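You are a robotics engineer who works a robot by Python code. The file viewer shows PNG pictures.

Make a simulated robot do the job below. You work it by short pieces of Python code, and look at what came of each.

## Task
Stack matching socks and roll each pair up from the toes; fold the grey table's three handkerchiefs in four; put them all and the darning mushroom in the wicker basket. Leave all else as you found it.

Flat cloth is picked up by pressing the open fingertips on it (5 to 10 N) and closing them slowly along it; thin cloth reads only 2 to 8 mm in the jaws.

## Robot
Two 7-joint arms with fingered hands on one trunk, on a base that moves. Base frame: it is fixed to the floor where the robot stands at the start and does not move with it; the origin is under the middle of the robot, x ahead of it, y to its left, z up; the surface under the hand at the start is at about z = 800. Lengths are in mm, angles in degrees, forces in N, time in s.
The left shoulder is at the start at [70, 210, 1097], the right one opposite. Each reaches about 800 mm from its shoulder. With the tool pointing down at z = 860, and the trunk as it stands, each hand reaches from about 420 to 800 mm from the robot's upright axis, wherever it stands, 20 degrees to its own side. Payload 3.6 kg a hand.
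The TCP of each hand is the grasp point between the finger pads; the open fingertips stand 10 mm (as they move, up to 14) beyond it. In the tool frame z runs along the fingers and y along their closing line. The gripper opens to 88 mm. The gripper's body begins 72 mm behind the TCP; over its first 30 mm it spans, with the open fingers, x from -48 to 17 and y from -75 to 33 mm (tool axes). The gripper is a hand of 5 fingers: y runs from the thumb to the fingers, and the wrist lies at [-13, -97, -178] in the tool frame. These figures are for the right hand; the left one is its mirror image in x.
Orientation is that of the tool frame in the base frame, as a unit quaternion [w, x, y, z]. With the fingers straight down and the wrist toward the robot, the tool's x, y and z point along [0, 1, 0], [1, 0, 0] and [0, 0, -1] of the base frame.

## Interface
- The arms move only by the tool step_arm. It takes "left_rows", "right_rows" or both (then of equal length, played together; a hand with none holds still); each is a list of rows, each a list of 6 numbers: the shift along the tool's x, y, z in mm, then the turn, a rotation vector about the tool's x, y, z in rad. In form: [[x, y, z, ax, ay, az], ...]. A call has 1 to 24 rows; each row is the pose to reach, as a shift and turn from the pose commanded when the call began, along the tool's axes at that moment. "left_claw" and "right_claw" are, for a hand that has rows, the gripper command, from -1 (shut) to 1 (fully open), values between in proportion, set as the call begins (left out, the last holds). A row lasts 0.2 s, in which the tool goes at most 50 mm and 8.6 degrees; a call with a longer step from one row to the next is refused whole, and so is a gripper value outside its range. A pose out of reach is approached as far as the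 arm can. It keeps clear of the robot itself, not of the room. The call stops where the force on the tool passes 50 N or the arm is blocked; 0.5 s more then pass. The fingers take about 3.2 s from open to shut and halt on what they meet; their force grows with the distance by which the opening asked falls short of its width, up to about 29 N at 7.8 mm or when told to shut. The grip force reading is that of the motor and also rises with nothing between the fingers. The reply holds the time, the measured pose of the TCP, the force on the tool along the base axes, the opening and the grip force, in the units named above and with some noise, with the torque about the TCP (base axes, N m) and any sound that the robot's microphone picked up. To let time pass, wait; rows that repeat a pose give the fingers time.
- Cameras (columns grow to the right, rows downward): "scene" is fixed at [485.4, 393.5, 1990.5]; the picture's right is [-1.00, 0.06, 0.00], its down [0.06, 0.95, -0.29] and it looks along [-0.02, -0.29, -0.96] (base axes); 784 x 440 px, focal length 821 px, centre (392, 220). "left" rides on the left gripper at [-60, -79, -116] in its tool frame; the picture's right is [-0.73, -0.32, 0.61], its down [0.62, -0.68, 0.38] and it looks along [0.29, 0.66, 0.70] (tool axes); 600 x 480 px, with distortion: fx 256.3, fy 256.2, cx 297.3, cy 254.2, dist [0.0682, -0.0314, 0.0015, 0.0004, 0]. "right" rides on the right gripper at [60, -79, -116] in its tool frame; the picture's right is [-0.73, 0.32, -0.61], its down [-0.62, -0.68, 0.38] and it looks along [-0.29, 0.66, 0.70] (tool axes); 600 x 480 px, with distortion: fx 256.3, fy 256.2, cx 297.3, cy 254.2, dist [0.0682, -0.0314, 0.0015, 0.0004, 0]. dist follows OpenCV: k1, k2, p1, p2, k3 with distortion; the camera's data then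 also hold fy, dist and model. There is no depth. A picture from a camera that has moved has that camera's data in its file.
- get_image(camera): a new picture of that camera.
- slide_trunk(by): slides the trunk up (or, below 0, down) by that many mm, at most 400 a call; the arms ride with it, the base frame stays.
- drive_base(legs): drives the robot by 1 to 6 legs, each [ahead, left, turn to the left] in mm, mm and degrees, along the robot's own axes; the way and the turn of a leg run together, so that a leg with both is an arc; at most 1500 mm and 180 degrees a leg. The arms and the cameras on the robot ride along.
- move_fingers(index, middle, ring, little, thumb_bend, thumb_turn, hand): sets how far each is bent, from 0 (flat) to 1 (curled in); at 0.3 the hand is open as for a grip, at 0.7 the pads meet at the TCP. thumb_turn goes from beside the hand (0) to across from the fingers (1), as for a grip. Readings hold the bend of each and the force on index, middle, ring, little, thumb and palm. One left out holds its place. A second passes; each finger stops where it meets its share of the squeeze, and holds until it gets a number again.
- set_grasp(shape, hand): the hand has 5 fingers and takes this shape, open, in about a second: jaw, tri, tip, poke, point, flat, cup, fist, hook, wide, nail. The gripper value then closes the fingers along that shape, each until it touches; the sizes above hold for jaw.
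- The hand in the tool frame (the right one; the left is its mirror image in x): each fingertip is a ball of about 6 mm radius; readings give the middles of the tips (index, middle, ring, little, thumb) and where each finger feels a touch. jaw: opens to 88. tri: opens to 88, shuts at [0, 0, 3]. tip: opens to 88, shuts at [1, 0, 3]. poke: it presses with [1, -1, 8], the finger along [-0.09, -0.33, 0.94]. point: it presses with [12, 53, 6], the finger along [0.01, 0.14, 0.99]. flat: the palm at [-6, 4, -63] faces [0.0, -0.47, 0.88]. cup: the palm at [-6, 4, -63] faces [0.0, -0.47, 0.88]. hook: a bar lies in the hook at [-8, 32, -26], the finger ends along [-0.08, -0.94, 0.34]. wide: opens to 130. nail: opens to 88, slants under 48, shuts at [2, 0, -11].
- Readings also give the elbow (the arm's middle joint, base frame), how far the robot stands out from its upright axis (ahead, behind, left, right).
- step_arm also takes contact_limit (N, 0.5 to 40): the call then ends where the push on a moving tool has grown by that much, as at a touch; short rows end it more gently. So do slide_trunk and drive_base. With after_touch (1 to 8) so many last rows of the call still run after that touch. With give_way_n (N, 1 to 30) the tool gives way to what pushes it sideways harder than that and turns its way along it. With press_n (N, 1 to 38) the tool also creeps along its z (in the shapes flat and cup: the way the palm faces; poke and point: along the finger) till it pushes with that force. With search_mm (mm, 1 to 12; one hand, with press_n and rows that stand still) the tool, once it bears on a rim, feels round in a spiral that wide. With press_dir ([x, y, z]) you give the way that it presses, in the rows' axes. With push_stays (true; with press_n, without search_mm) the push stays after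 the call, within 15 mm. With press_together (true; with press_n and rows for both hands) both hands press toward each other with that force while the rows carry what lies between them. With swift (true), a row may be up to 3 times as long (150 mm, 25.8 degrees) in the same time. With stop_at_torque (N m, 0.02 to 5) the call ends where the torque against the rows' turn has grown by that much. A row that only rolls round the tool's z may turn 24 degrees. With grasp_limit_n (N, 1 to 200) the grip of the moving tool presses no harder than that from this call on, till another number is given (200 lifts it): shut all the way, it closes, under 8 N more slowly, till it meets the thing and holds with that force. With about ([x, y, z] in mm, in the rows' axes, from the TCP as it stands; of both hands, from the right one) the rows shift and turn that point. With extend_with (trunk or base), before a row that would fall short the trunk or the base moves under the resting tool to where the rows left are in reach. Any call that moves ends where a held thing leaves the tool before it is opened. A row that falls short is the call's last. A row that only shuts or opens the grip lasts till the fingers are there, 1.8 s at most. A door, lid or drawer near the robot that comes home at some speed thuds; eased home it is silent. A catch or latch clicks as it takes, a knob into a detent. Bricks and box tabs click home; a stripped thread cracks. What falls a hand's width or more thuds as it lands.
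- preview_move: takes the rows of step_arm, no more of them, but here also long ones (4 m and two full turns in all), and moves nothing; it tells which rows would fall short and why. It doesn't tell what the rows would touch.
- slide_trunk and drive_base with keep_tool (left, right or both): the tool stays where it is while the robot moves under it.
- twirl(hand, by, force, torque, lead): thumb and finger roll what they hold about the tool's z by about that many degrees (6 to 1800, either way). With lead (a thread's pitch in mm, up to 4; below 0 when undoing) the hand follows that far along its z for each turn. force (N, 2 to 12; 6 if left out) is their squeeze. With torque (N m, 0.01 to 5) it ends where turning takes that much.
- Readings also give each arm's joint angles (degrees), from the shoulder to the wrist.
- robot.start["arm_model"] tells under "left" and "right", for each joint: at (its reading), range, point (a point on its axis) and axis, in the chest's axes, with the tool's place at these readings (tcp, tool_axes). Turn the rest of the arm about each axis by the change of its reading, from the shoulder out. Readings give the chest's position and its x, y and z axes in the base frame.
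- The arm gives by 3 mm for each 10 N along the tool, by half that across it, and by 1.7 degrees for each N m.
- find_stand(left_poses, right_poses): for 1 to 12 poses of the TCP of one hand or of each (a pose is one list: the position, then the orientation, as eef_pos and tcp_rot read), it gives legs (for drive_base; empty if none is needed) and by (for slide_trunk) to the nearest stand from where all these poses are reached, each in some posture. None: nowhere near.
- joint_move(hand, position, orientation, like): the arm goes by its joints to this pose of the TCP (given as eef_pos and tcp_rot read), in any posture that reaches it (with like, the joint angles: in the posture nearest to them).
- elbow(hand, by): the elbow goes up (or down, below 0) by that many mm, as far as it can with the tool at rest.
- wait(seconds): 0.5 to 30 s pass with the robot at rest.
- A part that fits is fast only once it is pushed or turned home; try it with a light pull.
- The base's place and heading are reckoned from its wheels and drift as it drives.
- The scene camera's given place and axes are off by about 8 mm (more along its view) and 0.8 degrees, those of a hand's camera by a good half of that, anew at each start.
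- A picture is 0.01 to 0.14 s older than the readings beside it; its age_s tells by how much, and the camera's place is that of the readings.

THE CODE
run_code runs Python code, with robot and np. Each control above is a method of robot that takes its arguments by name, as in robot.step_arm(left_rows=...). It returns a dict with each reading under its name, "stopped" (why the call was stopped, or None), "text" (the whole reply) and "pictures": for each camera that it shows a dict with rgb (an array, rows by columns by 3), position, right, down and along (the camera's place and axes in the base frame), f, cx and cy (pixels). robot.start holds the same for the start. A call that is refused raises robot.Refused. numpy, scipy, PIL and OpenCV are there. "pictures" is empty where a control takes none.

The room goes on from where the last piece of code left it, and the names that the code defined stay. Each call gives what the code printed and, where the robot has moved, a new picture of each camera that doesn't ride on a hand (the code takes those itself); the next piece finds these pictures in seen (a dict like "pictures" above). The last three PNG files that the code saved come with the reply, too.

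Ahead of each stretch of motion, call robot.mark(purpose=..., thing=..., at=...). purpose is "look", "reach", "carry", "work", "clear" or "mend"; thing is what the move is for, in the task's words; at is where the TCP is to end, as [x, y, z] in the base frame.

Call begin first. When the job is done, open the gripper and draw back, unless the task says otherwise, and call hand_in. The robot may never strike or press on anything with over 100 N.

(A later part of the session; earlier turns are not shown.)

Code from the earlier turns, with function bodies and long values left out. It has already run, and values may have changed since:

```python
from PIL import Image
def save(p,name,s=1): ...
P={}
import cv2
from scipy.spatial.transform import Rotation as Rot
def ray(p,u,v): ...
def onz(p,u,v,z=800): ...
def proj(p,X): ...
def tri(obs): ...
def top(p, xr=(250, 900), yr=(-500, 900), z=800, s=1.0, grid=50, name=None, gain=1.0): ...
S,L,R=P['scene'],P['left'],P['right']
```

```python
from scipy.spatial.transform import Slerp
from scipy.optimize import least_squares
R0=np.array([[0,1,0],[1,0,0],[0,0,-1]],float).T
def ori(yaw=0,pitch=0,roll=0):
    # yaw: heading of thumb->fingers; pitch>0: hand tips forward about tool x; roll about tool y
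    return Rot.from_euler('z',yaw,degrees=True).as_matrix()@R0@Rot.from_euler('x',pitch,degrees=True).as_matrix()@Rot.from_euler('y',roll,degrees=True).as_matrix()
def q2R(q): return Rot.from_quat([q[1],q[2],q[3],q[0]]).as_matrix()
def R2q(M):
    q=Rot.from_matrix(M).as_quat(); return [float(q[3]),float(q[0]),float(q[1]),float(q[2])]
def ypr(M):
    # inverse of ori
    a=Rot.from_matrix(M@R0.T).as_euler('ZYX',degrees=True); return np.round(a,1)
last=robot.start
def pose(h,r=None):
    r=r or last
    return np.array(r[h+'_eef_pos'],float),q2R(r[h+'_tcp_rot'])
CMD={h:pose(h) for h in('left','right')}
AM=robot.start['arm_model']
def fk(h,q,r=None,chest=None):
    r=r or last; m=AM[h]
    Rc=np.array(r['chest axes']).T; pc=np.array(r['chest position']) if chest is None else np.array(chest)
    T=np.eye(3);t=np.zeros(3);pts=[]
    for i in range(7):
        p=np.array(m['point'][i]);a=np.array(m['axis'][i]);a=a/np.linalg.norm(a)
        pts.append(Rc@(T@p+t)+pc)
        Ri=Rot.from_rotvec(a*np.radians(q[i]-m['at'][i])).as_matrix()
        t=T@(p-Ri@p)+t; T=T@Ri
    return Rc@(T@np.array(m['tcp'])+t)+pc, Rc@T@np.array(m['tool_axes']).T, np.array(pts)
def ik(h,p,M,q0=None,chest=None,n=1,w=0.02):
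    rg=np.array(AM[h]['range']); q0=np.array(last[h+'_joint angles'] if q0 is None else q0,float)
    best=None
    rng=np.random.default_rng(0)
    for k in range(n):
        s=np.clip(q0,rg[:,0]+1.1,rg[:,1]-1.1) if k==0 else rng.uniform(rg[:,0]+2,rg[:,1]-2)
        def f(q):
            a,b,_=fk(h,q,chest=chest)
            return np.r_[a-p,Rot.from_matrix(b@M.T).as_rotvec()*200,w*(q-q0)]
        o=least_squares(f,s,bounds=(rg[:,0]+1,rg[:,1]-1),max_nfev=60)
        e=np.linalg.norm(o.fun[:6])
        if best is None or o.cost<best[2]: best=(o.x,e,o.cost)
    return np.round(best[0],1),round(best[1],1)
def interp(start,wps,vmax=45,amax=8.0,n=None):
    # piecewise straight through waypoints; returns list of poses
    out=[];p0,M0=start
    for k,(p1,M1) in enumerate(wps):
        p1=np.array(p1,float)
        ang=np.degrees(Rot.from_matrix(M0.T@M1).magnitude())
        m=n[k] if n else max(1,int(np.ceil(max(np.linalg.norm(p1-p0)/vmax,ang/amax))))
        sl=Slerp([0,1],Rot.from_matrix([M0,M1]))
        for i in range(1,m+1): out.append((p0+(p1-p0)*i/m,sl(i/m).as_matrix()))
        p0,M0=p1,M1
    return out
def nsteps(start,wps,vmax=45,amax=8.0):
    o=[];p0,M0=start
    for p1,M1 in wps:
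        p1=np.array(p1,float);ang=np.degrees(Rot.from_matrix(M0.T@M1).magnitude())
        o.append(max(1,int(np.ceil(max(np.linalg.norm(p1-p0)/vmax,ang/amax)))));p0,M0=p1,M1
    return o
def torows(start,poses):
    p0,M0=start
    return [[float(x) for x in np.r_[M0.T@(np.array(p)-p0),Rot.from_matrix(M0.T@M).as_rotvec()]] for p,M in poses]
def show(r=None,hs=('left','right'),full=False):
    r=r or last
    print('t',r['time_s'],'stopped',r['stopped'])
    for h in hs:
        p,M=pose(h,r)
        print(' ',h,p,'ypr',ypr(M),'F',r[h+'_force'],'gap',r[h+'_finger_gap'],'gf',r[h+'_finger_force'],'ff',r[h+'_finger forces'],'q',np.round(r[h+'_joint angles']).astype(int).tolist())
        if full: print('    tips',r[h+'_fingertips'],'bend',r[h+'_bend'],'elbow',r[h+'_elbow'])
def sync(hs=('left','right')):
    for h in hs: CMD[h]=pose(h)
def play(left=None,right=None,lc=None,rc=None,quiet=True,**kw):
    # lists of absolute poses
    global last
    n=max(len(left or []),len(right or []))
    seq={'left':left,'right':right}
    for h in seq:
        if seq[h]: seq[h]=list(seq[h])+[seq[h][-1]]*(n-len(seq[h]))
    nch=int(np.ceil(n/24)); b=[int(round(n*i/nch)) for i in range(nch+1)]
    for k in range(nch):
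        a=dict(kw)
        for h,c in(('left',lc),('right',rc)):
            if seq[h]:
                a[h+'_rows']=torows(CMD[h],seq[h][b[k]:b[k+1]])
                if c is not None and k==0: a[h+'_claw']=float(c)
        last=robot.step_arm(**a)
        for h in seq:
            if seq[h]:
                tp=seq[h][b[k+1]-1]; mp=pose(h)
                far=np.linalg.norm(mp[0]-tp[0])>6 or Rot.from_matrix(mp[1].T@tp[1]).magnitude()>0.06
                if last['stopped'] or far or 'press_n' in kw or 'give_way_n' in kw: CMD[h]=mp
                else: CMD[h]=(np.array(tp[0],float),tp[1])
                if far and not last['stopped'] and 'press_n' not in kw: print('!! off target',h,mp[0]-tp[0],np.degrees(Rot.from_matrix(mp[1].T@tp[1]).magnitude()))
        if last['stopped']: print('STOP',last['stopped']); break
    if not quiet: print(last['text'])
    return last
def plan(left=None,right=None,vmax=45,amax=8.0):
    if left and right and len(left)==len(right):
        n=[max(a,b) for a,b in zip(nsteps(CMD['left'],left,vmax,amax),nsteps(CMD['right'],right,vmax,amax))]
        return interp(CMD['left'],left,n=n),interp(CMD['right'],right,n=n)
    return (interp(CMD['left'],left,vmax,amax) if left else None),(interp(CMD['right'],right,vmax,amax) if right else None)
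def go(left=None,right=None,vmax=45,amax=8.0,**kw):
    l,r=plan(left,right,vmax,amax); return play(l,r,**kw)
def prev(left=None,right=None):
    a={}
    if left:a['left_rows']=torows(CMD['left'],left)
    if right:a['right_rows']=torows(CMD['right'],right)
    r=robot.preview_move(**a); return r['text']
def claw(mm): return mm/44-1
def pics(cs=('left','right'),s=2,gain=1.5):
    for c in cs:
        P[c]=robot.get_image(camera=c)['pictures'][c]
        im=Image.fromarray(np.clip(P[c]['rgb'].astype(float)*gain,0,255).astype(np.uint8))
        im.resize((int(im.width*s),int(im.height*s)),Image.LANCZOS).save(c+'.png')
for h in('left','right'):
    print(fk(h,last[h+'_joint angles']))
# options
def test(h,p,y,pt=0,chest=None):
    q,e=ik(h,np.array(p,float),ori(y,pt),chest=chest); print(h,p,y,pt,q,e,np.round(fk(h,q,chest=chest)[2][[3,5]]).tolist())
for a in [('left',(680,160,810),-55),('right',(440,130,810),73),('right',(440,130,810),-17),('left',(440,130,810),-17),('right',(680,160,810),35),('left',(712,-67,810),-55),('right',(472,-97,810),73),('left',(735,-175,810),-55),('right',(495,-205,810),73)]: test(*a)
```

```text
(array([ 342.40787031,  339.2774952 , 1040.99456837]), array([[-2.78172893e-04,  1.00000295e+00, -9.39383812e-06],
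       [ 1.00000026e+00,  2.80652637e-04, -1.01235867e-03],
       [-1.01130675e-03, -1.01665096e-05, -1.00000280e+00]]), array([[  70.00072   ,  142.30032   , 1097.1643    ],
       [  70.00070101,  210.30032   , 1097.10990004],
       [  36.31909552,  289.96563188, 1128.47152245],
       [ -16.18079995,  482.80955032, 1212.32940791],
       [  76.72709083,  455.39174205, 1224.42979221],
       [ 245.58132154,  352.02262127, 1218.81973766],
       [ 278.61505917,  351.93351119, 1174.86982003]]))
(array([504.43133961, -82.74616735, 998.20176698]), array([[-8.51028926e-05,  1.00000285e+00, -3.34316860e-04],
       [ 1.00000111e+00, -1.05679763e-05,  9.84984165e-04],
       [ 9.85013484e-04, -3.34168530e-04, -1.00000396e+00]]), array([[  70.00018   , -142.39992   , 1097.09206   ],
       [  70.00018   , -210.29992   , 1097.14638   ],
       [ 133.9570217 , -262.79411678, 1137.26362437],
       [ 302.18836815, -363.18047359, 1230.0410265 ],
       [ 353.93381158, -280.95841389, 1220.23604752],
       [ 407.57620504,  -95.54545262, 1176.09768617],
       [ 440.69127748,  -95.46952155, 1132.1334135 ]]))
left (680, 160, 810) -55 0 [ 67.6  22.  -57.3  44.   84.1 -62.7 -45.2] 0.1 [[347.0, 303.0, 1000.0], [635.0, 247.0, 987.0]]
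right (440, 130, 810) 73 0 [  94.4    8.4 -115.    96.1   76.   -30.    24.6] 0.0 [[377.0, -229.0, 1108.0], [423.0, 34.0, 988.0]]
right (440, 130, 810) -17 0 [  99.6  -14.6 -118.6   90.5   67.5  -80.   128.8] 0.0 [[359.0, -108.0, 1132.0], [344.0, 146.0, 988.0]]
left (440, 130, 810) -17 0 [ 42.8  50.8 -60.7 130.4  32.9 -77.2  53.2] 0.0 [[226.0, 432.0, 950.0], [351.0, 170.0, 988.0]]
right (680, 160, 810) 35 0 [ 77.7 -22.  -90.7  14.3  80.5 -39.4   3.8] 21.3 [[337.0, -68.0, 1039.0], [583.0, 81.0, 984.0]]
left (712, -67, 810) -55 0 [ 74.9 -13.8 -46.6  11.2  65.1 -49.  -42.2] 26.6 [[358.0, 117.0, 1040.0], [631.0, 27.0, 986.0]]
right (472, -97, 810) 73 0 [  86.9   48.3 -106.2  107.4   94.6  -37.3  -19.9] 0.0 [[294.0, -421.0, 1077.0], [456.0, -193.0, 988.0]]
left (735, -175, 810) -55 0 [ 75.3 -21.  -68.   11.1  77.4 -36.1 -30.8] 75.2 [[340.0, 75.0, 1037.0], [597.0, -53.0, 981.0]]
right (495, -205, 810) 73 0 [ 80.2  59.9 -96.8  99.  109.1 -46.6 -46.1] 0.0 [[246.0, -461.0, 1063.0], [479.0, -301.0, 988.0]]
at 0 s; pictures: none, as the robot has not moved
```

```python
def stand(x,y,hd,dz=0):
    Rz=Rot.from_euler('z',hd,degrees=True).as_matrix()
    return {'chest axes':Rz.T.tolist(),'chest position':(np.array([x,y,1097+dz])+Rz@np.array([4.4,-2,0])).tolist()}
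def ik2(h,p,M,q0=None,st=None,w=0.02):
    rg=np.array(AM[h]['range']); q0=np.array(last[h+'_joint angles'] if q0 is None else q0,float)
    def f(q):
        a,b,_=fk(h,q,r=st)
        return np.r_[a-p,Rot.from_matrix(b@M.T).as_rotvec()*200,w*(q-q0)]
    o=least_squares(f,np.clip(q0,rg[:,0]+3.1,rg[:,1]-3.1),bounds=(rg[:,0]+3,rg[:,1]-3),max_nfev=50)
    return o.x,float(np.linalg.norm(o.fun[:6]))
def test(h,p,y,pt=0,st=None,q0=None,ro=0):
    q,e=ik2(h,np.array(p,float),ori(y,pt,ro),q0,st); print(' ',h,p,y,pt,np.round(q).astype(int).tolist(),'err',round(e,1),'elb',np.round(fk(h,q,r=st)[2][3]).astype(int).tolist()); return q
for s in [(50,-110,-15),(90,-130,0),(70,-90,-10)]:
    st=stand(*s); print(s)
    for a in [('left',(680,165,810),-55),('right',(440,127,810),73),('left',(712,-110,880),-55),('right',(472,-150,880),73),('left',(745,-172,810),-55),('right',(490,-205,810),0),('right',(458,20,810),0),('left',(712,53,810),-55)]: test(*a,st=st)
    q=None
    for pt in(-35,0,35,60,80): q=test('right',(480,-100,825),-17,pt,st=st,q0=q)
    q=None
    for pt in(-35,0,35,60,80): q=test('right',(600,-100,825),20,pt,st=st,q0=q)
# basket rim from two views
for z in (880,890,900,910):
    print(z,[np.round(onz(S,u/2,v/2,z)[:2]).tolist() for u,v in[(330,77),(540,40),(750,5)]],[np.round(onz(R,u/2,v/2,z)[:2]).tolist() for u,v in[(754,720),(752,840),(750,950)]], [np.round(onz(R,u/2,v/2,z)[:2]).tolist() for u,v in[(958,840),(980,950)]])
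```

```text
(50, -110, -15)
  left (680, 165, 810) -55 0 [41, 67, -41, 76, 98, -60, -46] err 0.0 elb [348, 309, 1007]
  right (440, 127, 810) 73 0 [65, -20, -90, 76, 60, -53, 10] err 15.6 elb [344, -272, 982]
  left (712, -110, 880) -55 0 [68, 38, -61, 77, 74, -64, -8] err 0.0 elb [453, 172, 1015]
  right (472, -150, 880) 73 0 [91, 24, -99, 107, 93, -45, -6] err 0.0 elb [323, -504, 1100]
  left (745, -172, 810) -55 0 [67, 22, -64, 54, 73, -55, -16] err 0.0 elb [465, 89, 997]
  right (490, -205, 810) 0 0 [97, 17, -118, 116, 43, -66, 102] err 0.0 elb [339, -474, 1119]
  right (458, 20, 810) 0 0 [88, -20, -109, 91, 50, -78, 106] err 7.1 elb [368, -280, 1079]
  left (712, 53, 810) -55 0 [53, 54, -51, 75, 86, -59, -31] err 0.0 elb [398, 255, 992]
  right (480, -100, 825) -17 -35 [114, -20, -132, 112, 43, -78, 150] err 55.9 elb [353, -282, 1192]
  right (480, -100, 825) -17 0 [110, -14, -122, 103, 66, -69, 128] err 0.0 elb [361, -315, 1181]
  right (480, -100, 825) -17 35 [94, -4, -108, 82, 95, -72, 87] err 0.0 elb [371, -368, 1111]
  right (480, -100, 825) -17 60 [94, -12, -121, 56, 134, -78, 58] err 0.0 elb [373, -324, 1103]
  right (480, -100, 825) -17 80 [95, -15, -136, 52, 161, -78, 45] err 35.5 elb [372, -317, 1104]
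  right (600, -100, 825) 20 -35 [83, 7, -117, 97, -6, -55, 110] err 0.0 elb [356, -423, 1048]
  right (600, -100, 825) 20 0 [86, 1, -103, 80, 56, -53, 59] err 0.0 elb [367, -389, 1070]
  right (600, -100, 825) 20 35 [83, -20, -96, 34, 88, -78, 20] err 15.7 elb [366, -279, 1063]
  right (600, -100, 825) 20 60 [91, -20, -120, 36, 122, -78, 17] err 80.3 elb [369, -283, 1089]
  right (600, -100, 825) 20 80 [95, -20, -132, 40, 140, -78, 16] err 134.9 elb [369, -287, 1104]
(90, -130, 0)
  left (680, 165, 810) -55 0 [54, 50, -50, 73, 91, -65, -46] err 0.0 elb [346, 299, 986]
  right (440, 127, 810) 73 0 [95, -16, -114, 89, 66, -35, 50] err 0.0 elb [450, -234, 1110]
  left (712, -110, 880) -55 0 [71, 21, -66, 73, 74, -64, -10] err 0.0 elb [446, 165, 1015]
  right (472, -150, 880) 73 0 [108, 39, -118, 129, 76, -33, 23] err 0.0 elb [409, -515, 1164]
  left (745, -172, 810) -55 0 [69, 4, -67, 47, 73, -55, -21] err 0.1 elb [455, 75, 1000]
  right (490, -205, 810) 0 0 [100, 29, -125, 135, 38, -78, 120] err 0.0 elb [442, -470, 1128]
  right (458, 20, 810) 0 0 [102, -17, -118, 103, 62, -78, 129] err 0.0 elb [444, -227, 1143]
  left (712, 53, 810) -55 0 [60, 38, -58, 71, 83, -61, -33] err 0.0 elb [394, 245, 982]
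  right (480, -100, 825) -17 -35 [123, -20, -136, 124, 59, -78, 165] err 63.9 elb [409, -219, 1234]
  right (480, -100, 825) -17 0 [120, -11, -130, 119, 72, -67, 149] err 0.0 elb [429, -263, 1230]
  right (480, -100, 825) -17 35 [106, 10, -120, 105, 97, -61, 106] err 0.0 elb [461, -373, 1166]
  right (480, -100, 825) -17 60 [92, 15, -111, 88, 117, -72, 81] err 0.0 elb [466, -395, 1097]
  right (480, -100, 825) -17 80 [91, 9, -121, 71, 145, -78, 60] err 0.0 elb [470, -364, 1087]
  right (600, -100, 825) 20 -35 [88, 19, -124, 116, -7, -75, 117] err 0.0 elb [459, -421, 1069]
  right (600, -100, 825) 20 0 [95, 18, -113, 104, 49, -58, 84] err 0.0 elb [463, -412, 1111]
  right (600, -100, 825) 20 35 [87, 6, -100, 69, 90, -78, 43] err 0.0 elb [470, -346, 1079]
  right (600, -100, 825) 20 60 [99, -14, -144, 44, 149, -78, 18] err 26.6 elb [456, -252, 1120]
  right (600, -100, 825) 20 80 [100, -11, -144, 50, 153, -78, 19] err 85.8 elb [460, -267, 1125]
(70, -90, -10)
  left (680, 165, 810) -55 0 [46, 61, -46, 81, 93, -60, -39] err 0.0 elb [354, 333, 997]
  right (440, 127, 810) 73 0 [92, -19, -112, 85, 74, -34, 33] err 0.0 elb [404, -240, 1097]
  left (712, -110, 880) -55 0 [70, 30, -64, 76, 72, -64, -5] err 0.0 elb [463, 182, 1015]
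  right (472, -150, 880) 73 0 [96, 35, -105, 118, 90, -41, -1] err 0.0 elb [341, -509, 1119]
  left (745, -172, 810) -55 0 [69, 13, -66, 51, 71, -54, -15] err 0.0 elb [469, 95, 999]
  right (490, -205, 810) 0 0 [97, 27, -120, 126, 39, -70, 106] err 0.0 elb [363, -478, 1118]
  right (458, 20, 810) 0 0 [97, -17, -114, 101, 56, -78, 119] err 0.0 elb [405, -250, 1120]
  left (712, 53, 810) -55 0 [56, 47, -56, 78, 82, -59, -26] err 0.0 elb [407, 274, 986]
  right (480, -100, 825) -17 -35 [120, -20, -136, 120, 49, -78, 159] err 54.9 elb [376, -235, 1220]
  right (480, -100, 825) -17 0 [117, -11, -129, 114, 67, -64, 139] err 0.0 elb [386, -282, 1219]
  right (480, -100, 825) -17 35 [101, 6, -116, 96, 98, -65, 93] err 0.0 elb [404, -369, 1145]
  right (480, -100, 825) -17 60 [90, 5, -110, 74, 119, -78, 69] err 0.0 elb [408, -363, 1090]
  right (480, -100, 825) -17 80 [97, -6, -137, 61, 161, -78, 45] err 15.5 elb [412, -313, 1114]
  right (600, -100, 825) 20 -35 [85, 17, -119, 107, -9, -61, 112] err 0.0 elb [387, -427, 1055]
  right (600, -100, 825) 20 0 [91, 11, -109, 94, 54, -53, 70] err 0.0 elb [400, -398, 1096]
  right (600, -100, 825) 20 35 [87, -7, -101, 50, 94, -78, 28] err 0.0 elb [411, -297, 1076]
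  right (600, -100, 825) 20 60 [97, -20, -142, 37, 145, -78, 12] err 48.9 elb [404, -242, 1107]
  right (600, -100, 825) 20 80 [99, -19, -144, 43, 150, -78, 14] err 107.3 elb [405, -248, 1117]
880 [[793.0, -256.0], [633.0, -278.0], [472.0, -299.0]] [[596.0, -292.0], [528.0, -301.0], [479.0, -308.0]] [[632.0, -552.0], [561.0, -566.0]]
890 [[790.0, -250.0], [632.0, -272.0], [472.0, -293.0]] [[589.0, -280.0], [524.0, -289.0], [477.0, -296.0]] [[623.0, -529.0], [555.0, -543.0]]
900 [[788.0, -244.0], [631.0, -266.0], [472.0, -287.0]] [[581.0, -269.0], [520.0, -278.0], [475.0, -284.0]] [[614.0, -506.0], [550.0, -520.0]]
910 [[785.0, -238.0], [629.0, -260.0], [472.0, -281.0]] [[574.0, -257.0], [515.0, -266.0], [473.0, -272.0]] [[606.0, -484.0], [544.0, -496.0]]
at 0 s; pictures: none, as the robot has not moved
```

```python
robot.mark(purpose='reach',thing='red sock',at=[684,166,812])
last=robot.drive_base(legs=[[75,-95,-5]]); sync(); show(); print(last['robot x, y, heading'],last['chest position'])
gl=np.array([684,166,0.]); gr=np.array([445,126,0.])
Z=lambda p,z: np.array([p[0],p[1],z],float)
l,r=plan(left=[(Z(gl,900)+[-20,5,0],ori(-50)),(Z(gl,860),ori(-55))],right=[(Z(gr,890)+[5,-30,0],ori(66)),(Z(gr,860),ori(73))])
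print(len(l)); print(prev(l,r))
```

```text
t 1.9 stopped None
  left [ 443.1  212.2 1040.2] ypr [-4.9  0.1 -0.1] F [-0.3, 0.5, -0.1] gap 87.8 gf 0.0 ff [0.0, 0.0, 0.1, 0.0, 0.1, 0.0] q [47, 120, -28, 141, 98, -58, 38]
  right [ 568.6 -222.1  997.7] ypr [-4.9  0.1 -0.1] F [-0.1, -0.1, -0.1] gap 87.8 gf 0.1 ff [0.0, 0.1, 0.1, 0.1, 0.0, 0.0] q [122, 35, -112, 116, 75, -70, 85]
[68.6, -97.8, -5.2] [73.1, -96.4, 1097.0]
10
every row is in reach
left fingertips at the last pose, as now bent (base frame): [[707.0, 122.0, 859.0], [719.0, 130.0, 858.0], [731.0, 138.0, 861.0], [740.0, 147.0, 877.0], [654.0, 206.0, 860.0]]
right fingertips at the last pose, as now bent (base frame): [[454.0, 173.0, 859.0], [467.0, 170.0, 858.0], [481.0, 166.0, 861.0], [493.0, 160.0, 877.0], [430.0, 77.0, 860.0]]
at 2 s; pictures: scene
```

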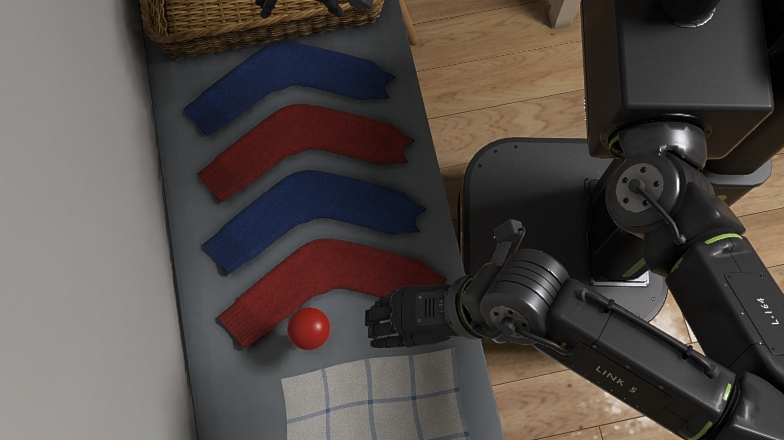

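```python
S0=seen['scene']
pics(); L1,R1=P['left'],P['right']
gl=np.array([679,163,0.]); gr=np.array([445,126,0.])
go(left=[(Z(gl,900)+[-20,5,0],ori(-50)),(Z(gl,855),ori(-55))],right=[(Z(gr,890)+[5,-30,0],ori(66)),(Z(gr,855),ori(73))],lc=claw(42),rc=claw(44))
show(full=True)
pics()
a=top(S0,xr=(350,850),yr=(-400,300),s=1,gain=1.5,z=803); b=top(R1,xr=(350,850),yr=(-700,0),s=1,gain=1.5,z=803)
c=top(P['left'],xr=(350,850),yr=(-400,300),s=1,gain=1.5,z=803); d=top(P['right'],xr=(350,850),yr=(-400,300),s=1,gain=1.5,z=803)
Image.fromarray(np.vstack([np.hstack([a,b]),np.hstack([c,d])])).save('m.png')
```

```text
t 5.5 stopped None
  left [678.5 162.8 856. ] ypr [-54.8   0.1  -0.1] F [-0.7, 0.1, -0.8] gap 41.0 gf 0.1 ff [0.1, 0.0, 0.0, 0.1, 0.0, 0.1] q [53, 53, -44, 80, 87, -70, -36]
    tips [[-5.2, 26.7, 3.1], [8.9, 26.7, 3.1], [23.8, 27.5, 0.5], [35.3, 28.6, -10.0], [-0.1, -27.2, 3.4]] bend [0.51, 0.51, 0.51, 0.51, 0.52, 1.0] elbow [351.0, 325.0, 995.0]
  right [444.6 125.  855.4] ypr [72.9  0.2 -0. ] F [-0.1, 0.0, -0.1] gap 44.1 gf 0.2 ff [0.0, 0.0, 0.0, 0.0, 0.0, 0.0] q [88, -9, -99, 91, 69, -48, 31]
    tips [[5.1, 28.0, 2.8], [-8.3, 27.6, 3.1], [-23.0, 28.5, 0.4], [-36.1, 30.4, -9.2], [0.1, -28.6, 2.3]] bend [0.5, 0.5, 0.5, 0.49, 0.5, 1.0] elbow [427.0, -262.0, 1080.0]
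at 6 s; pictures: scene, left.png, right.png, m.png
```

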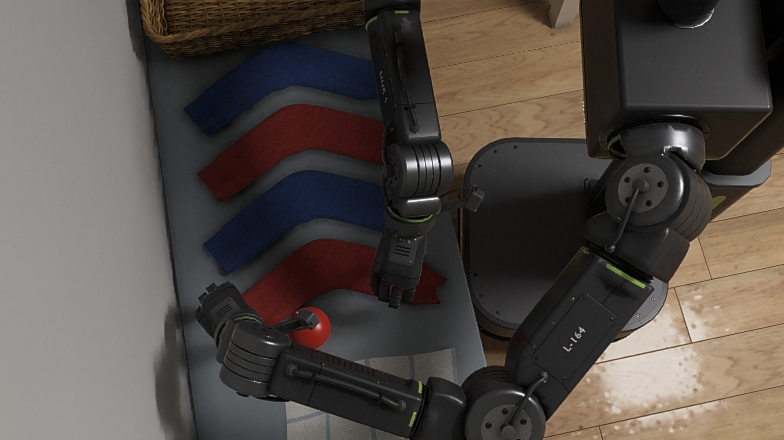

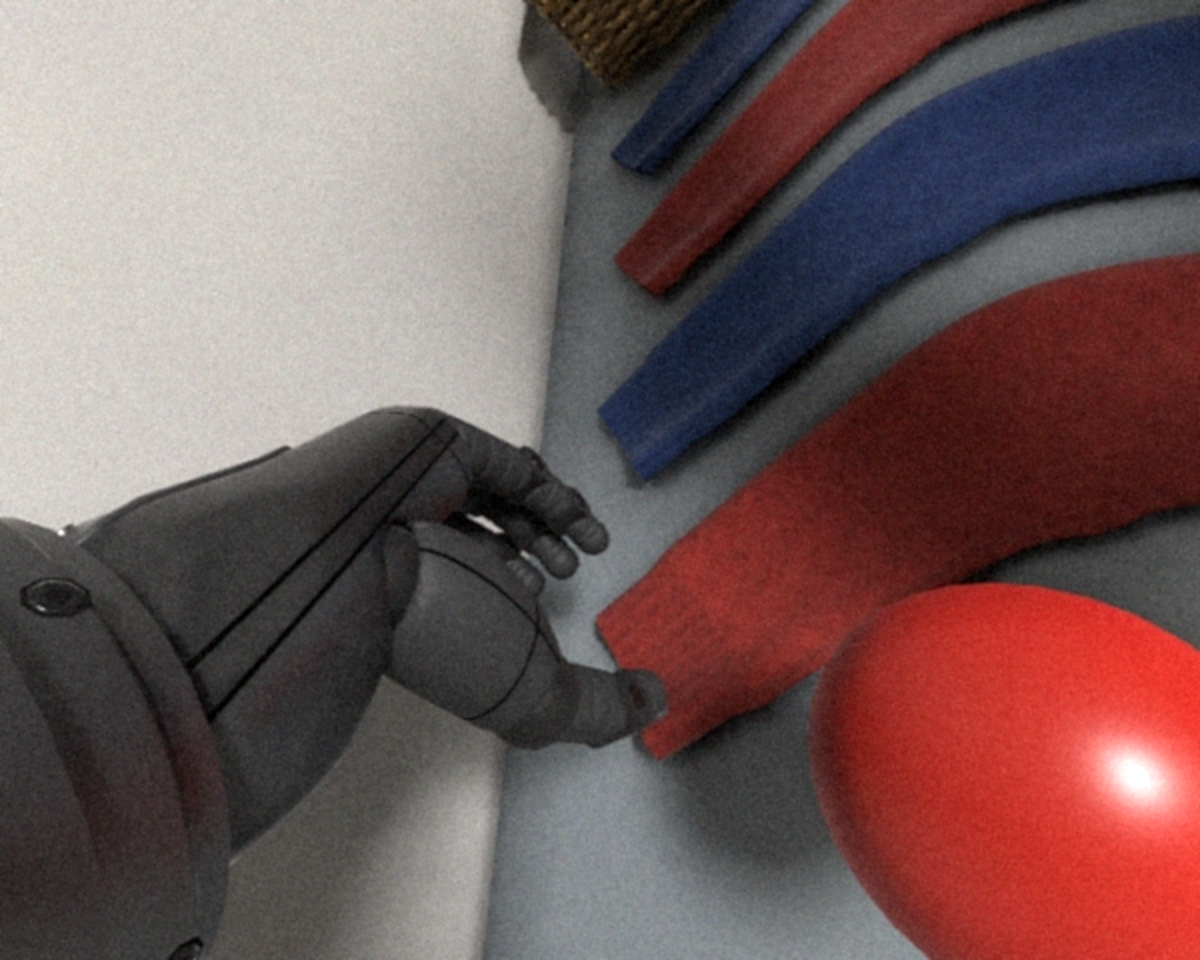

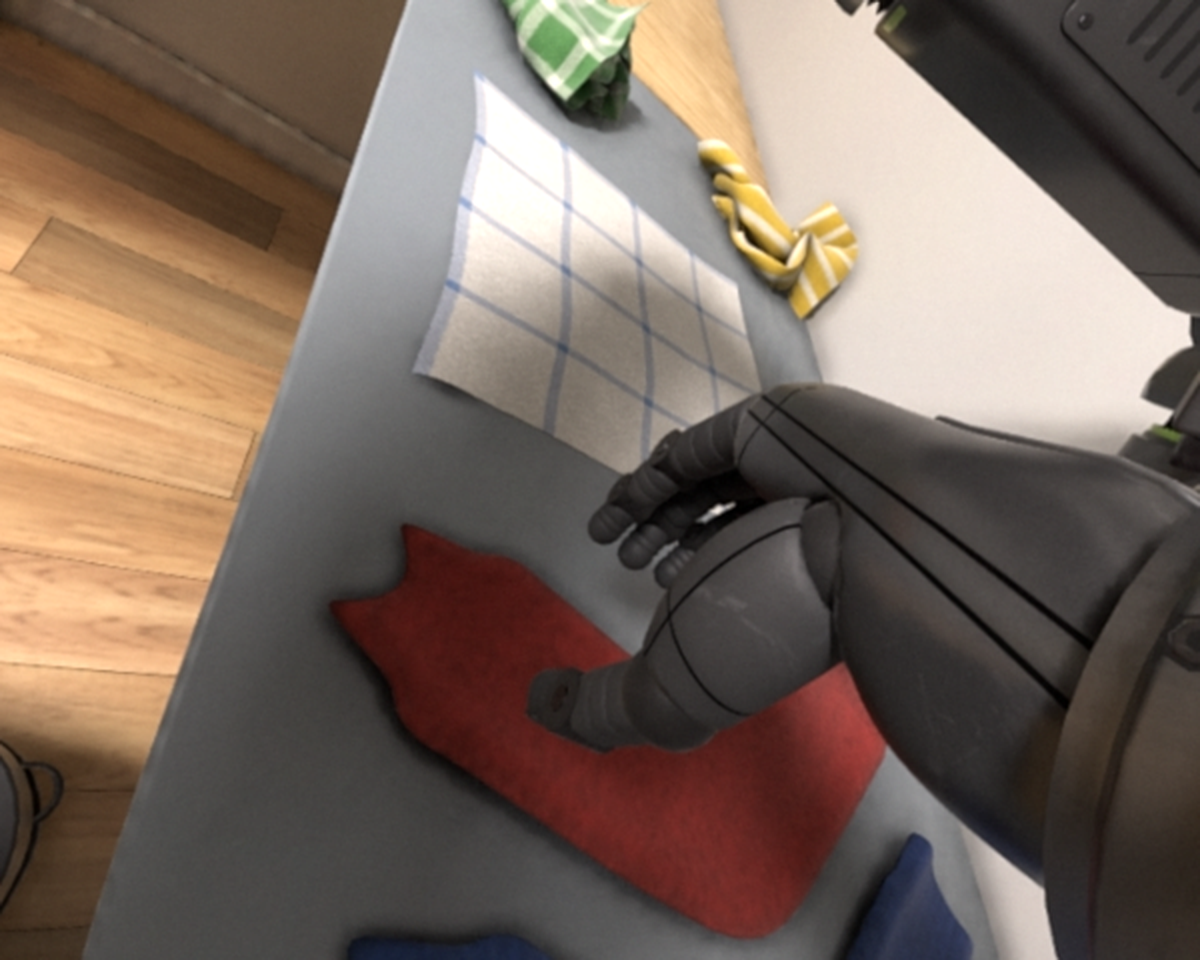

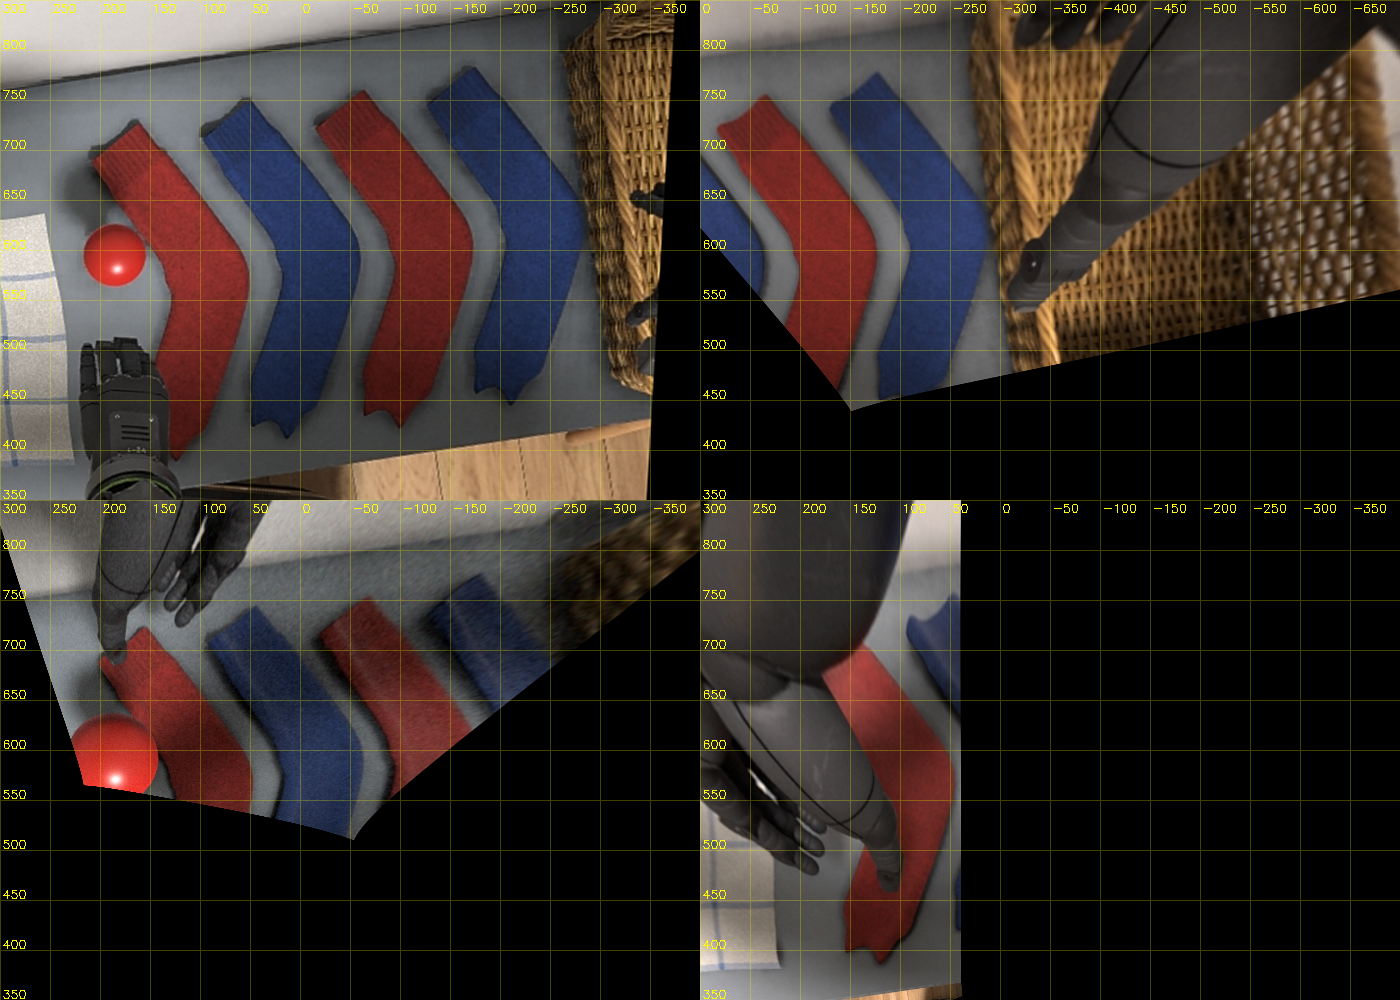

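```python
gl=np.array([677,159,0.]); gr=np.array([443,128,0.])
go(left=[(Z(gl,822),ori(-55))],right=[(Z(gr,822),ori(73))],vmax=20)
show()
hold=lambda h,n: [CMD[h]]*n
play(hold('left',6),hold('right',6),press_n=6,quiet=False)
```

```text
t 6.5 stopped None
  left [676.4 158.8 822.9] ypr [-54.7   0.1  -0.1] F [0.4, 0.1, -0.3] gap 41.0 gf 0.0 ff [0.0, 0.0, 0.0, 0.0, 0.1, 0.0] q [50, 53, -44, 79, 86, -66, -38]
  right [442.5 127.2 823.1] ypr [73.   0.2 -0. ] F [0.1, 0.0, 0.2] gap 44.1 gf 0.0 ff [0.0, 0.1, 0.1, 0.0, 0.1, 0.0] q [78, -9, -96, 90, 61, -52, 28]
time_s: 8.3
left_eef_pos: [676.9, 158.6, 810.6]
left_tcp_rot: [0.0, 0.953, 0.303, -0.001]
left_force: [-0.1, 0.3, 4.8]
left_mean force: [-0.11, 0.53, 0.98]
left_wrist_torque: [-0.03, -0.04, -0.01]
left_finger_gap: 41.0
left_finger_force: 0.1
left_shape: jaw
left_bend: [0.51, 0.51, 0.51, 0.51, 0.52, 1.0]
left_finger forces: [0.0, 0.1, 0.0, 0.0, 0.0, 0.0]
left_fingertips: [[-5.2, 26.7, 3.1], [8.9, 26.7, 3.1], [23.8, 27.5, 0.5], [35.3, 28.6, -10.0], [-0.1, -27.2, 3.4]]
left_joint angles: [48.7, 51.9, -44.5, 78.2, 86.3, -64.7, -38.7]
left_elbow: [346.0, 320.0, 978.0]
right_eef_pos: [442.3, 126.8, 811.2]
right_tcp_rot: [0.0, 0.149, 0.989, -0.002]
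right_force: [0.2, 0.0, 0.9]
right_mean force: [0.17, 0.04, 0.22]
right_wrist_torque: [-0.01, 0.02, 0.03]
right_finger_gap: 44.1
right_finger_force: 0.0
right_shape: jaw
right_bend: [0.5, 0.5, 0.5, 0.49, 0.5, 1.0]
right_finger forces: [0.0, 0.0, 0.0, 0.0, 0.0, 0.1]
right_fingertips: [[5.1, 28.0, 2.8], [-8.3, 27.6, 3.1], [-23.0, 28.5, 0.4], [-36.1, 30.4, -9.2], [1.4, -28.0, 1.7]]
right_joint angles: [76.5, -9.1, -97.5, 88.8, 60.1, -50.8, 28.2]
right_elbow: [418.0, -261.0, 1025.0]
left joints allow a turn about the tool's z of: [30.0, -80.0]
right joints allow a turn about the tool's z of: [60.0, -60.0]
trunk travel left (down, up): [-633.0, 307.0]
robot x, y, heading: [68.7, -97.8, -5.2]
stands out: [640.0, 270.0, 520.0, 270.0]
chest position: [74.4, -96.1, 1097.6]
chest axes: [[0.9963, -0.0856, -0.0023], [0.0856, 0.9963, -0.0016], [0.0025, 0.0014, 1.0]]
at 8 s; pictures: scene
```

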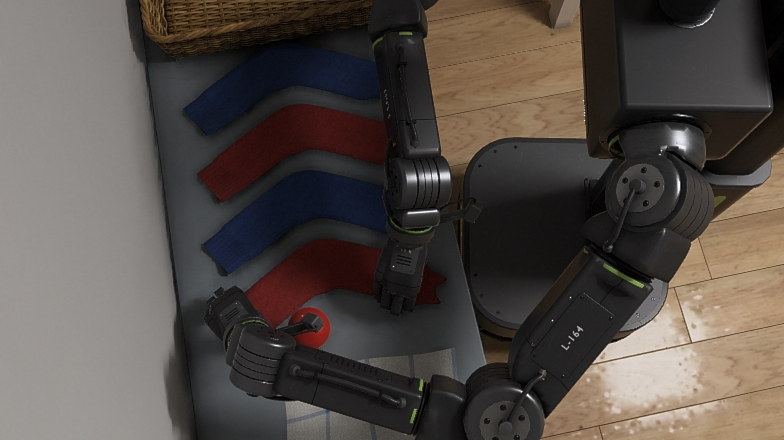

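```python
play(hold('left',4),hold('right',4),press_n=6); show()
play(hold('left',9),hold('right',9),lc=-1,rc=-1,press_n=6); show(full=True)
pics()
```

```text
t 9.5 stopped None
  left [676.4 158.4 810.4] ypr [-54.7  -0.1  -0. ] F [0.4, 0.1, 6.7] gap 42.2 gf 0.0 ff [0.0, 0.0, 0.1, 0.0, 0.0, 0.0] q [49, 52, -44, 78, 86, -65, -39]
  right [441.8 126.8 810.9] ypr [72.9  0.3 -0.1] F [0.8, 0.8, 6.9] gap 44.1 gf 0.0 ff [0.0, 0.0, 0.0, 0.0, 0.0, 0.1] q [76, -9, -98, 89, 60, -51, 28]
t 13.5 stopped None
  left [675.7 158.5 811. ] ypr [-54.7   0.    0. ] F [-0.8, 2.0, 5.8] gap 0.0 gf 28.7 ff [0.1, 0.0, 0.0, 0.0, 0.1, 0.0] q [49, 52, -44, 78, 86, -65, -39]
    tips [[-4.3, 3.0, 4.5], [8.0, 2.4, 4.0], [22.9, -1.2, 1.1], [36.1, -0.2, -11.0], [1.2, -7.2, 3.3]] bend [0.69, 0.71, 0.72, 0.72, 0.7, 1.0] elbow [346.0, 320.0, 978.0]
  right [441.8 126.9 811. ] ypr [72.9  0.1 -0. ] F [0.5, -0.5, 6.2] gap 0.0 gf 28.5 ff [0.0, 1.3, 0.0, 0.0, 0.1, 0.0] q [76, -9, -97, 89, 60, -51, 28]
    tips [[4.6, 1.2, 3.3], [-10.0, 1.2, 4.7], [-23.0, -0.4, 0.0], [-35.3, -0.4, -9.9], [0.2, -9.2, 3.5]] bend [0.7, 0.71, 0.72, 0.72, 0.69, 1.0] elbow [418.0, -261.0, 1024.0]
at 14 s; pictures: scene, left.png, right.png
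```

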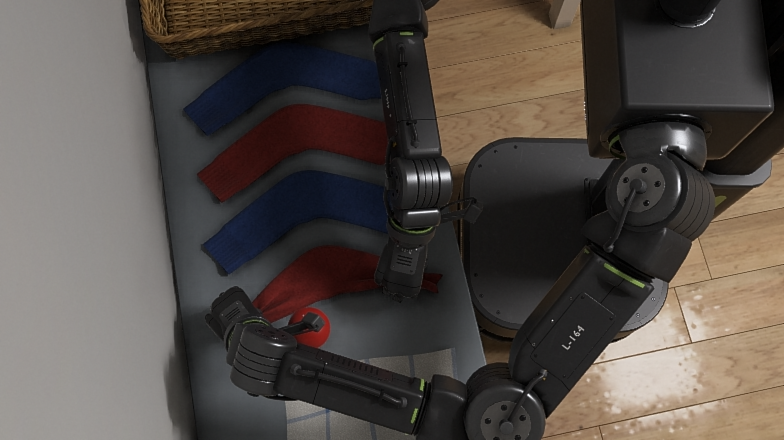

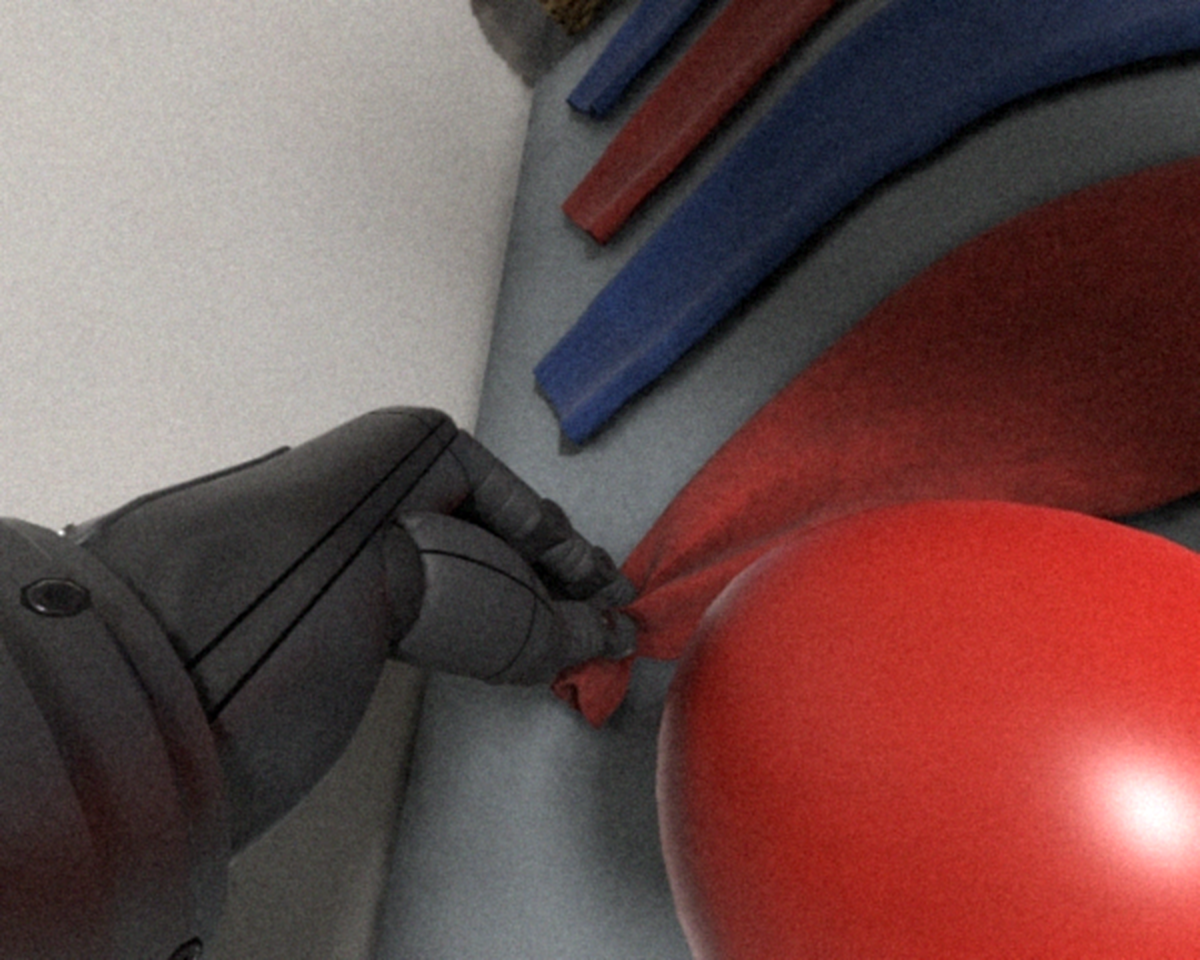

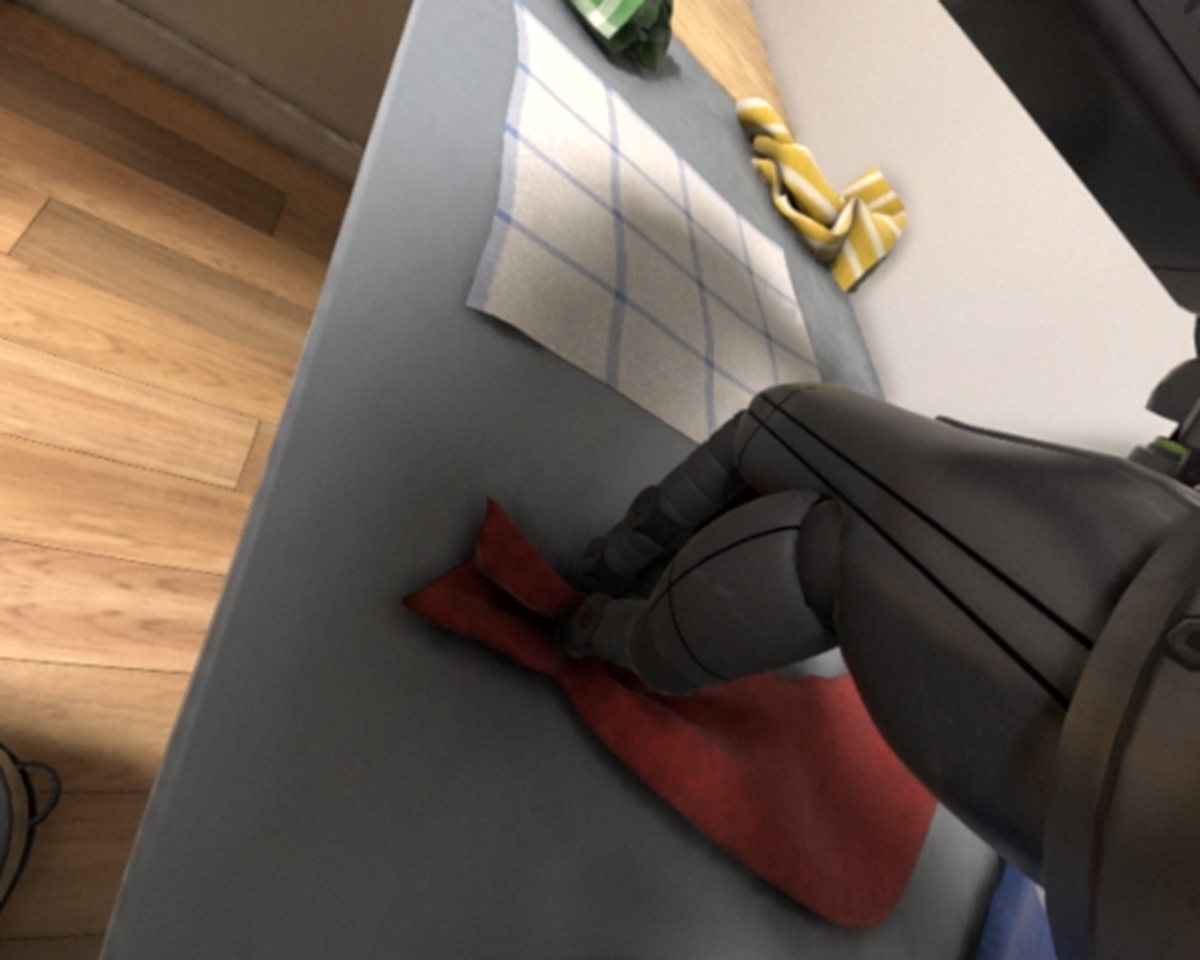

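```python
robot.mark(purpose='carry',thing='red sock',at=[708,-68,822])
gl=np.array([676,158.5,0.]); gr=np.array([442,127,0.])
go(left=[(Z(gl,850)+[0,-6,0],ori(-55)),(Z(gl,915)+[8,-50,0],ori(-55))],right=[(Z(gr,850)+[0,-6,0],ori(73)),(Z(gr,915)+[8,-50,0],ori(73))],vmax=25); show()
pics()
```

```text
t 15.3 stopped None
  left [684.3 108.3 911.7] ypr [-55.2   0.1  -0.1] F [-0.4, 0.1, 0.2] gap 0.0 gf 28.7 ff [0.0, 0.1, 0.0, 0.1, 0.0, 0.0] q [66, 51, -53, 84, 88, -71, -26]
  right [450.8  76.3 912.7] ypr [73.  0.  0.] F [0.3, -0.1, -0.7] gap 0.0 gf 29.1 ff [0.0, 0.1, 0.0, 0.0, 0.0, 0.1] q [85, 0, -86, 101, 70, -60, 26]
at 17 s; pictures: scene, left.png, right.png
```

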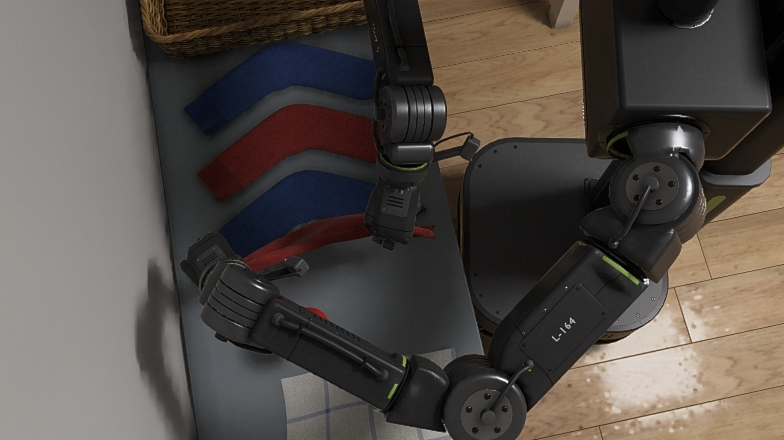

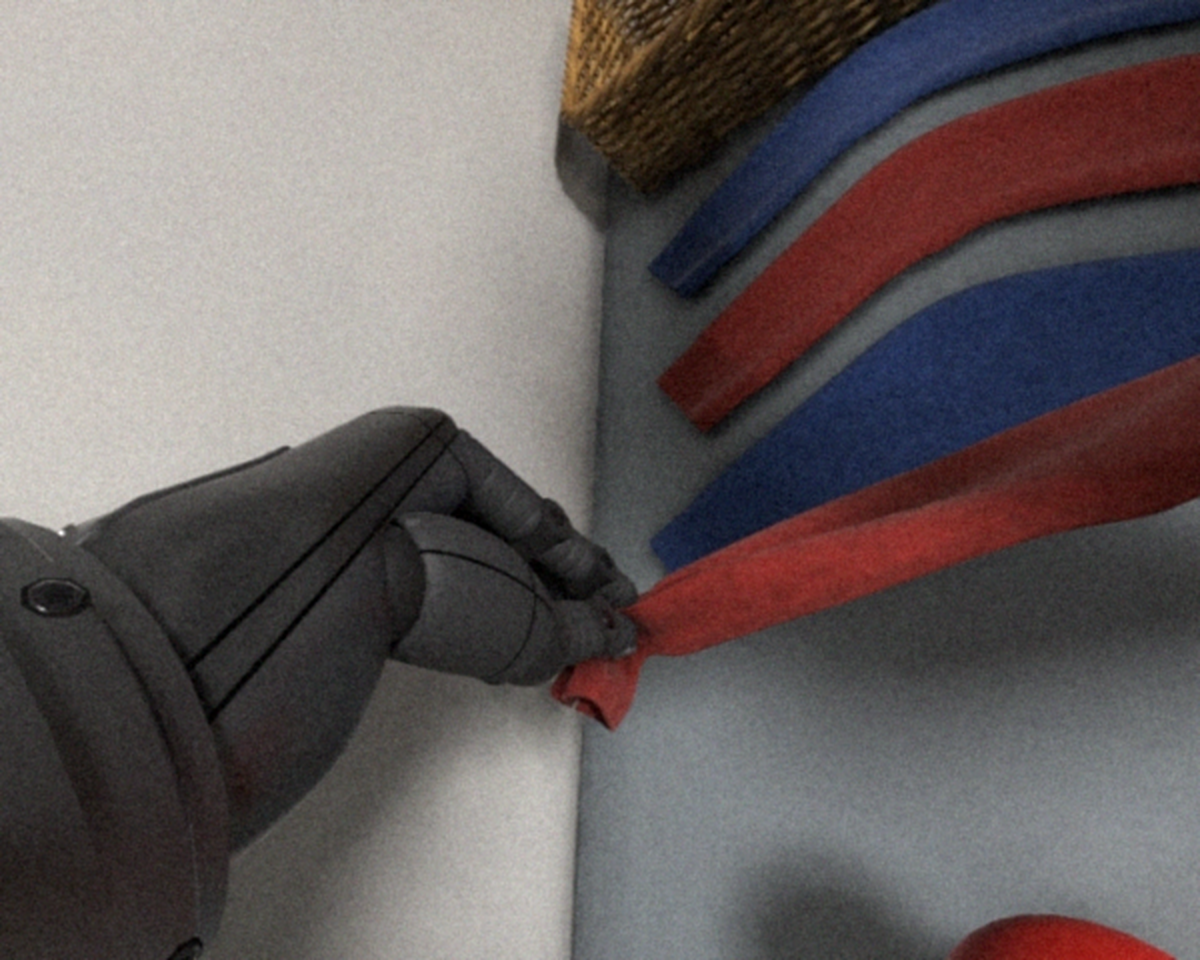

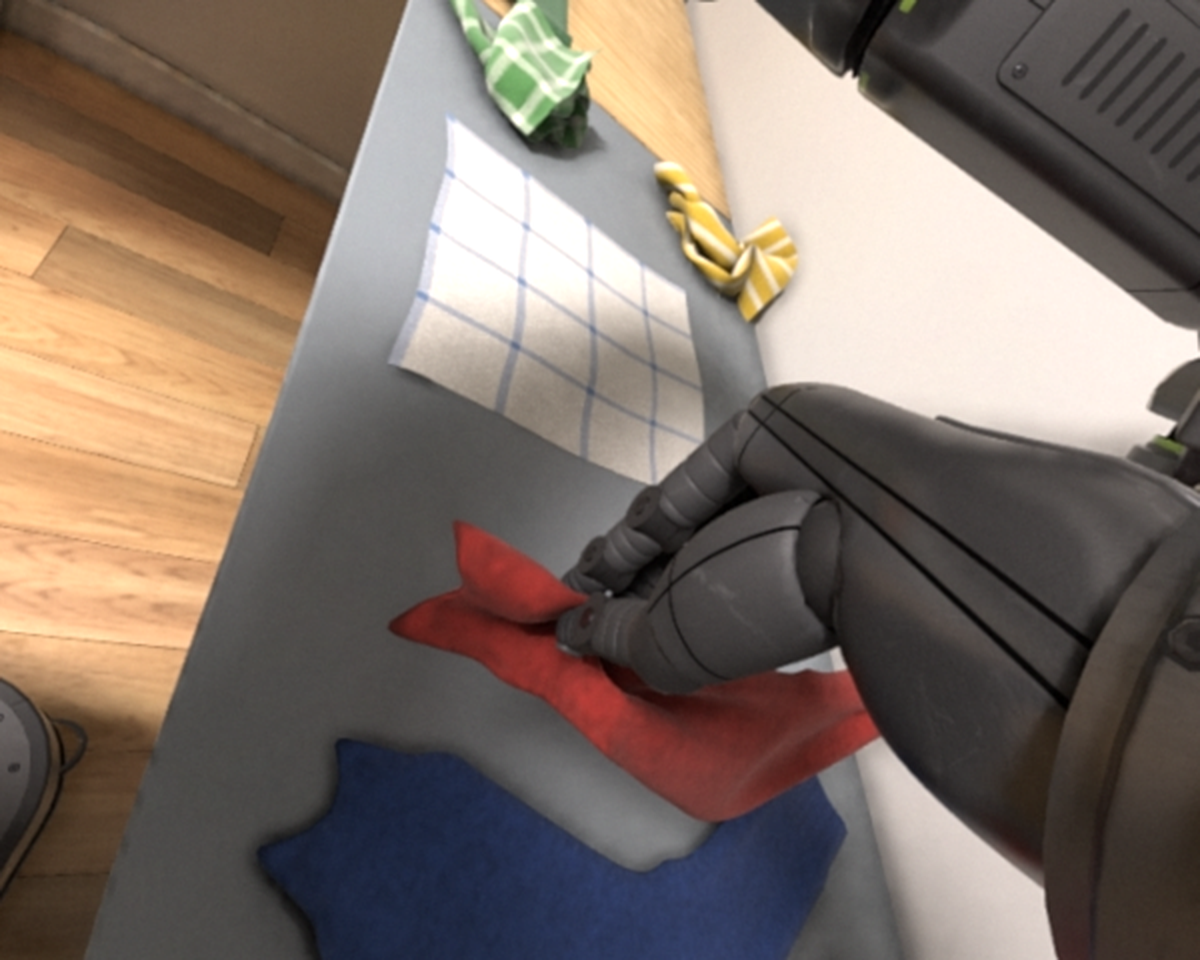

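```python
print(tri([(seen['scene'],308,222),(P['right'],720/2,820/2)]))
D=np.array([33,-225,0.])
fl=gl+D; fr=gr+D
def both(off,z): return (Z(fl,z)+[0,off,0],ori(-55)),(Z(fr,z)+[-0,off,0],ori(73))
w=[both(-35,915),both(-52,897),both(-50,880)]
go(left=[a for a,b in w],right=[b for a,b in w],vmax=35); show()
pics()
```

```text
(array([587.98900468,  35.74142037, 839.0947264 ]), [0.2, 0.2])
t 23.2 stopped None
  left [ 708.7 -116.7  876.4] ypr [-55.2   0.1  -0.1] F [0.2, 0.6, 0.0] gap 0.0 gf 29.1 ff [0.0, 0.0, 0.0, 0.0, 0.0, 0.1] q [70, 21, -62, 71, 70, -65, -8]
  right [ 476.8 -148.3  875.9] ypr [73.  -0.1  0.1] F [0.4, 0.1, 0.3] gap 0.0 gf 29.2 ff [0.0, 0.0, 0.1, 0.1, 0.0, 0.1] q [78, 42, -84, 121, 80, -55, 1]
at 25 s; pictures: scene, left.png, right.png
```

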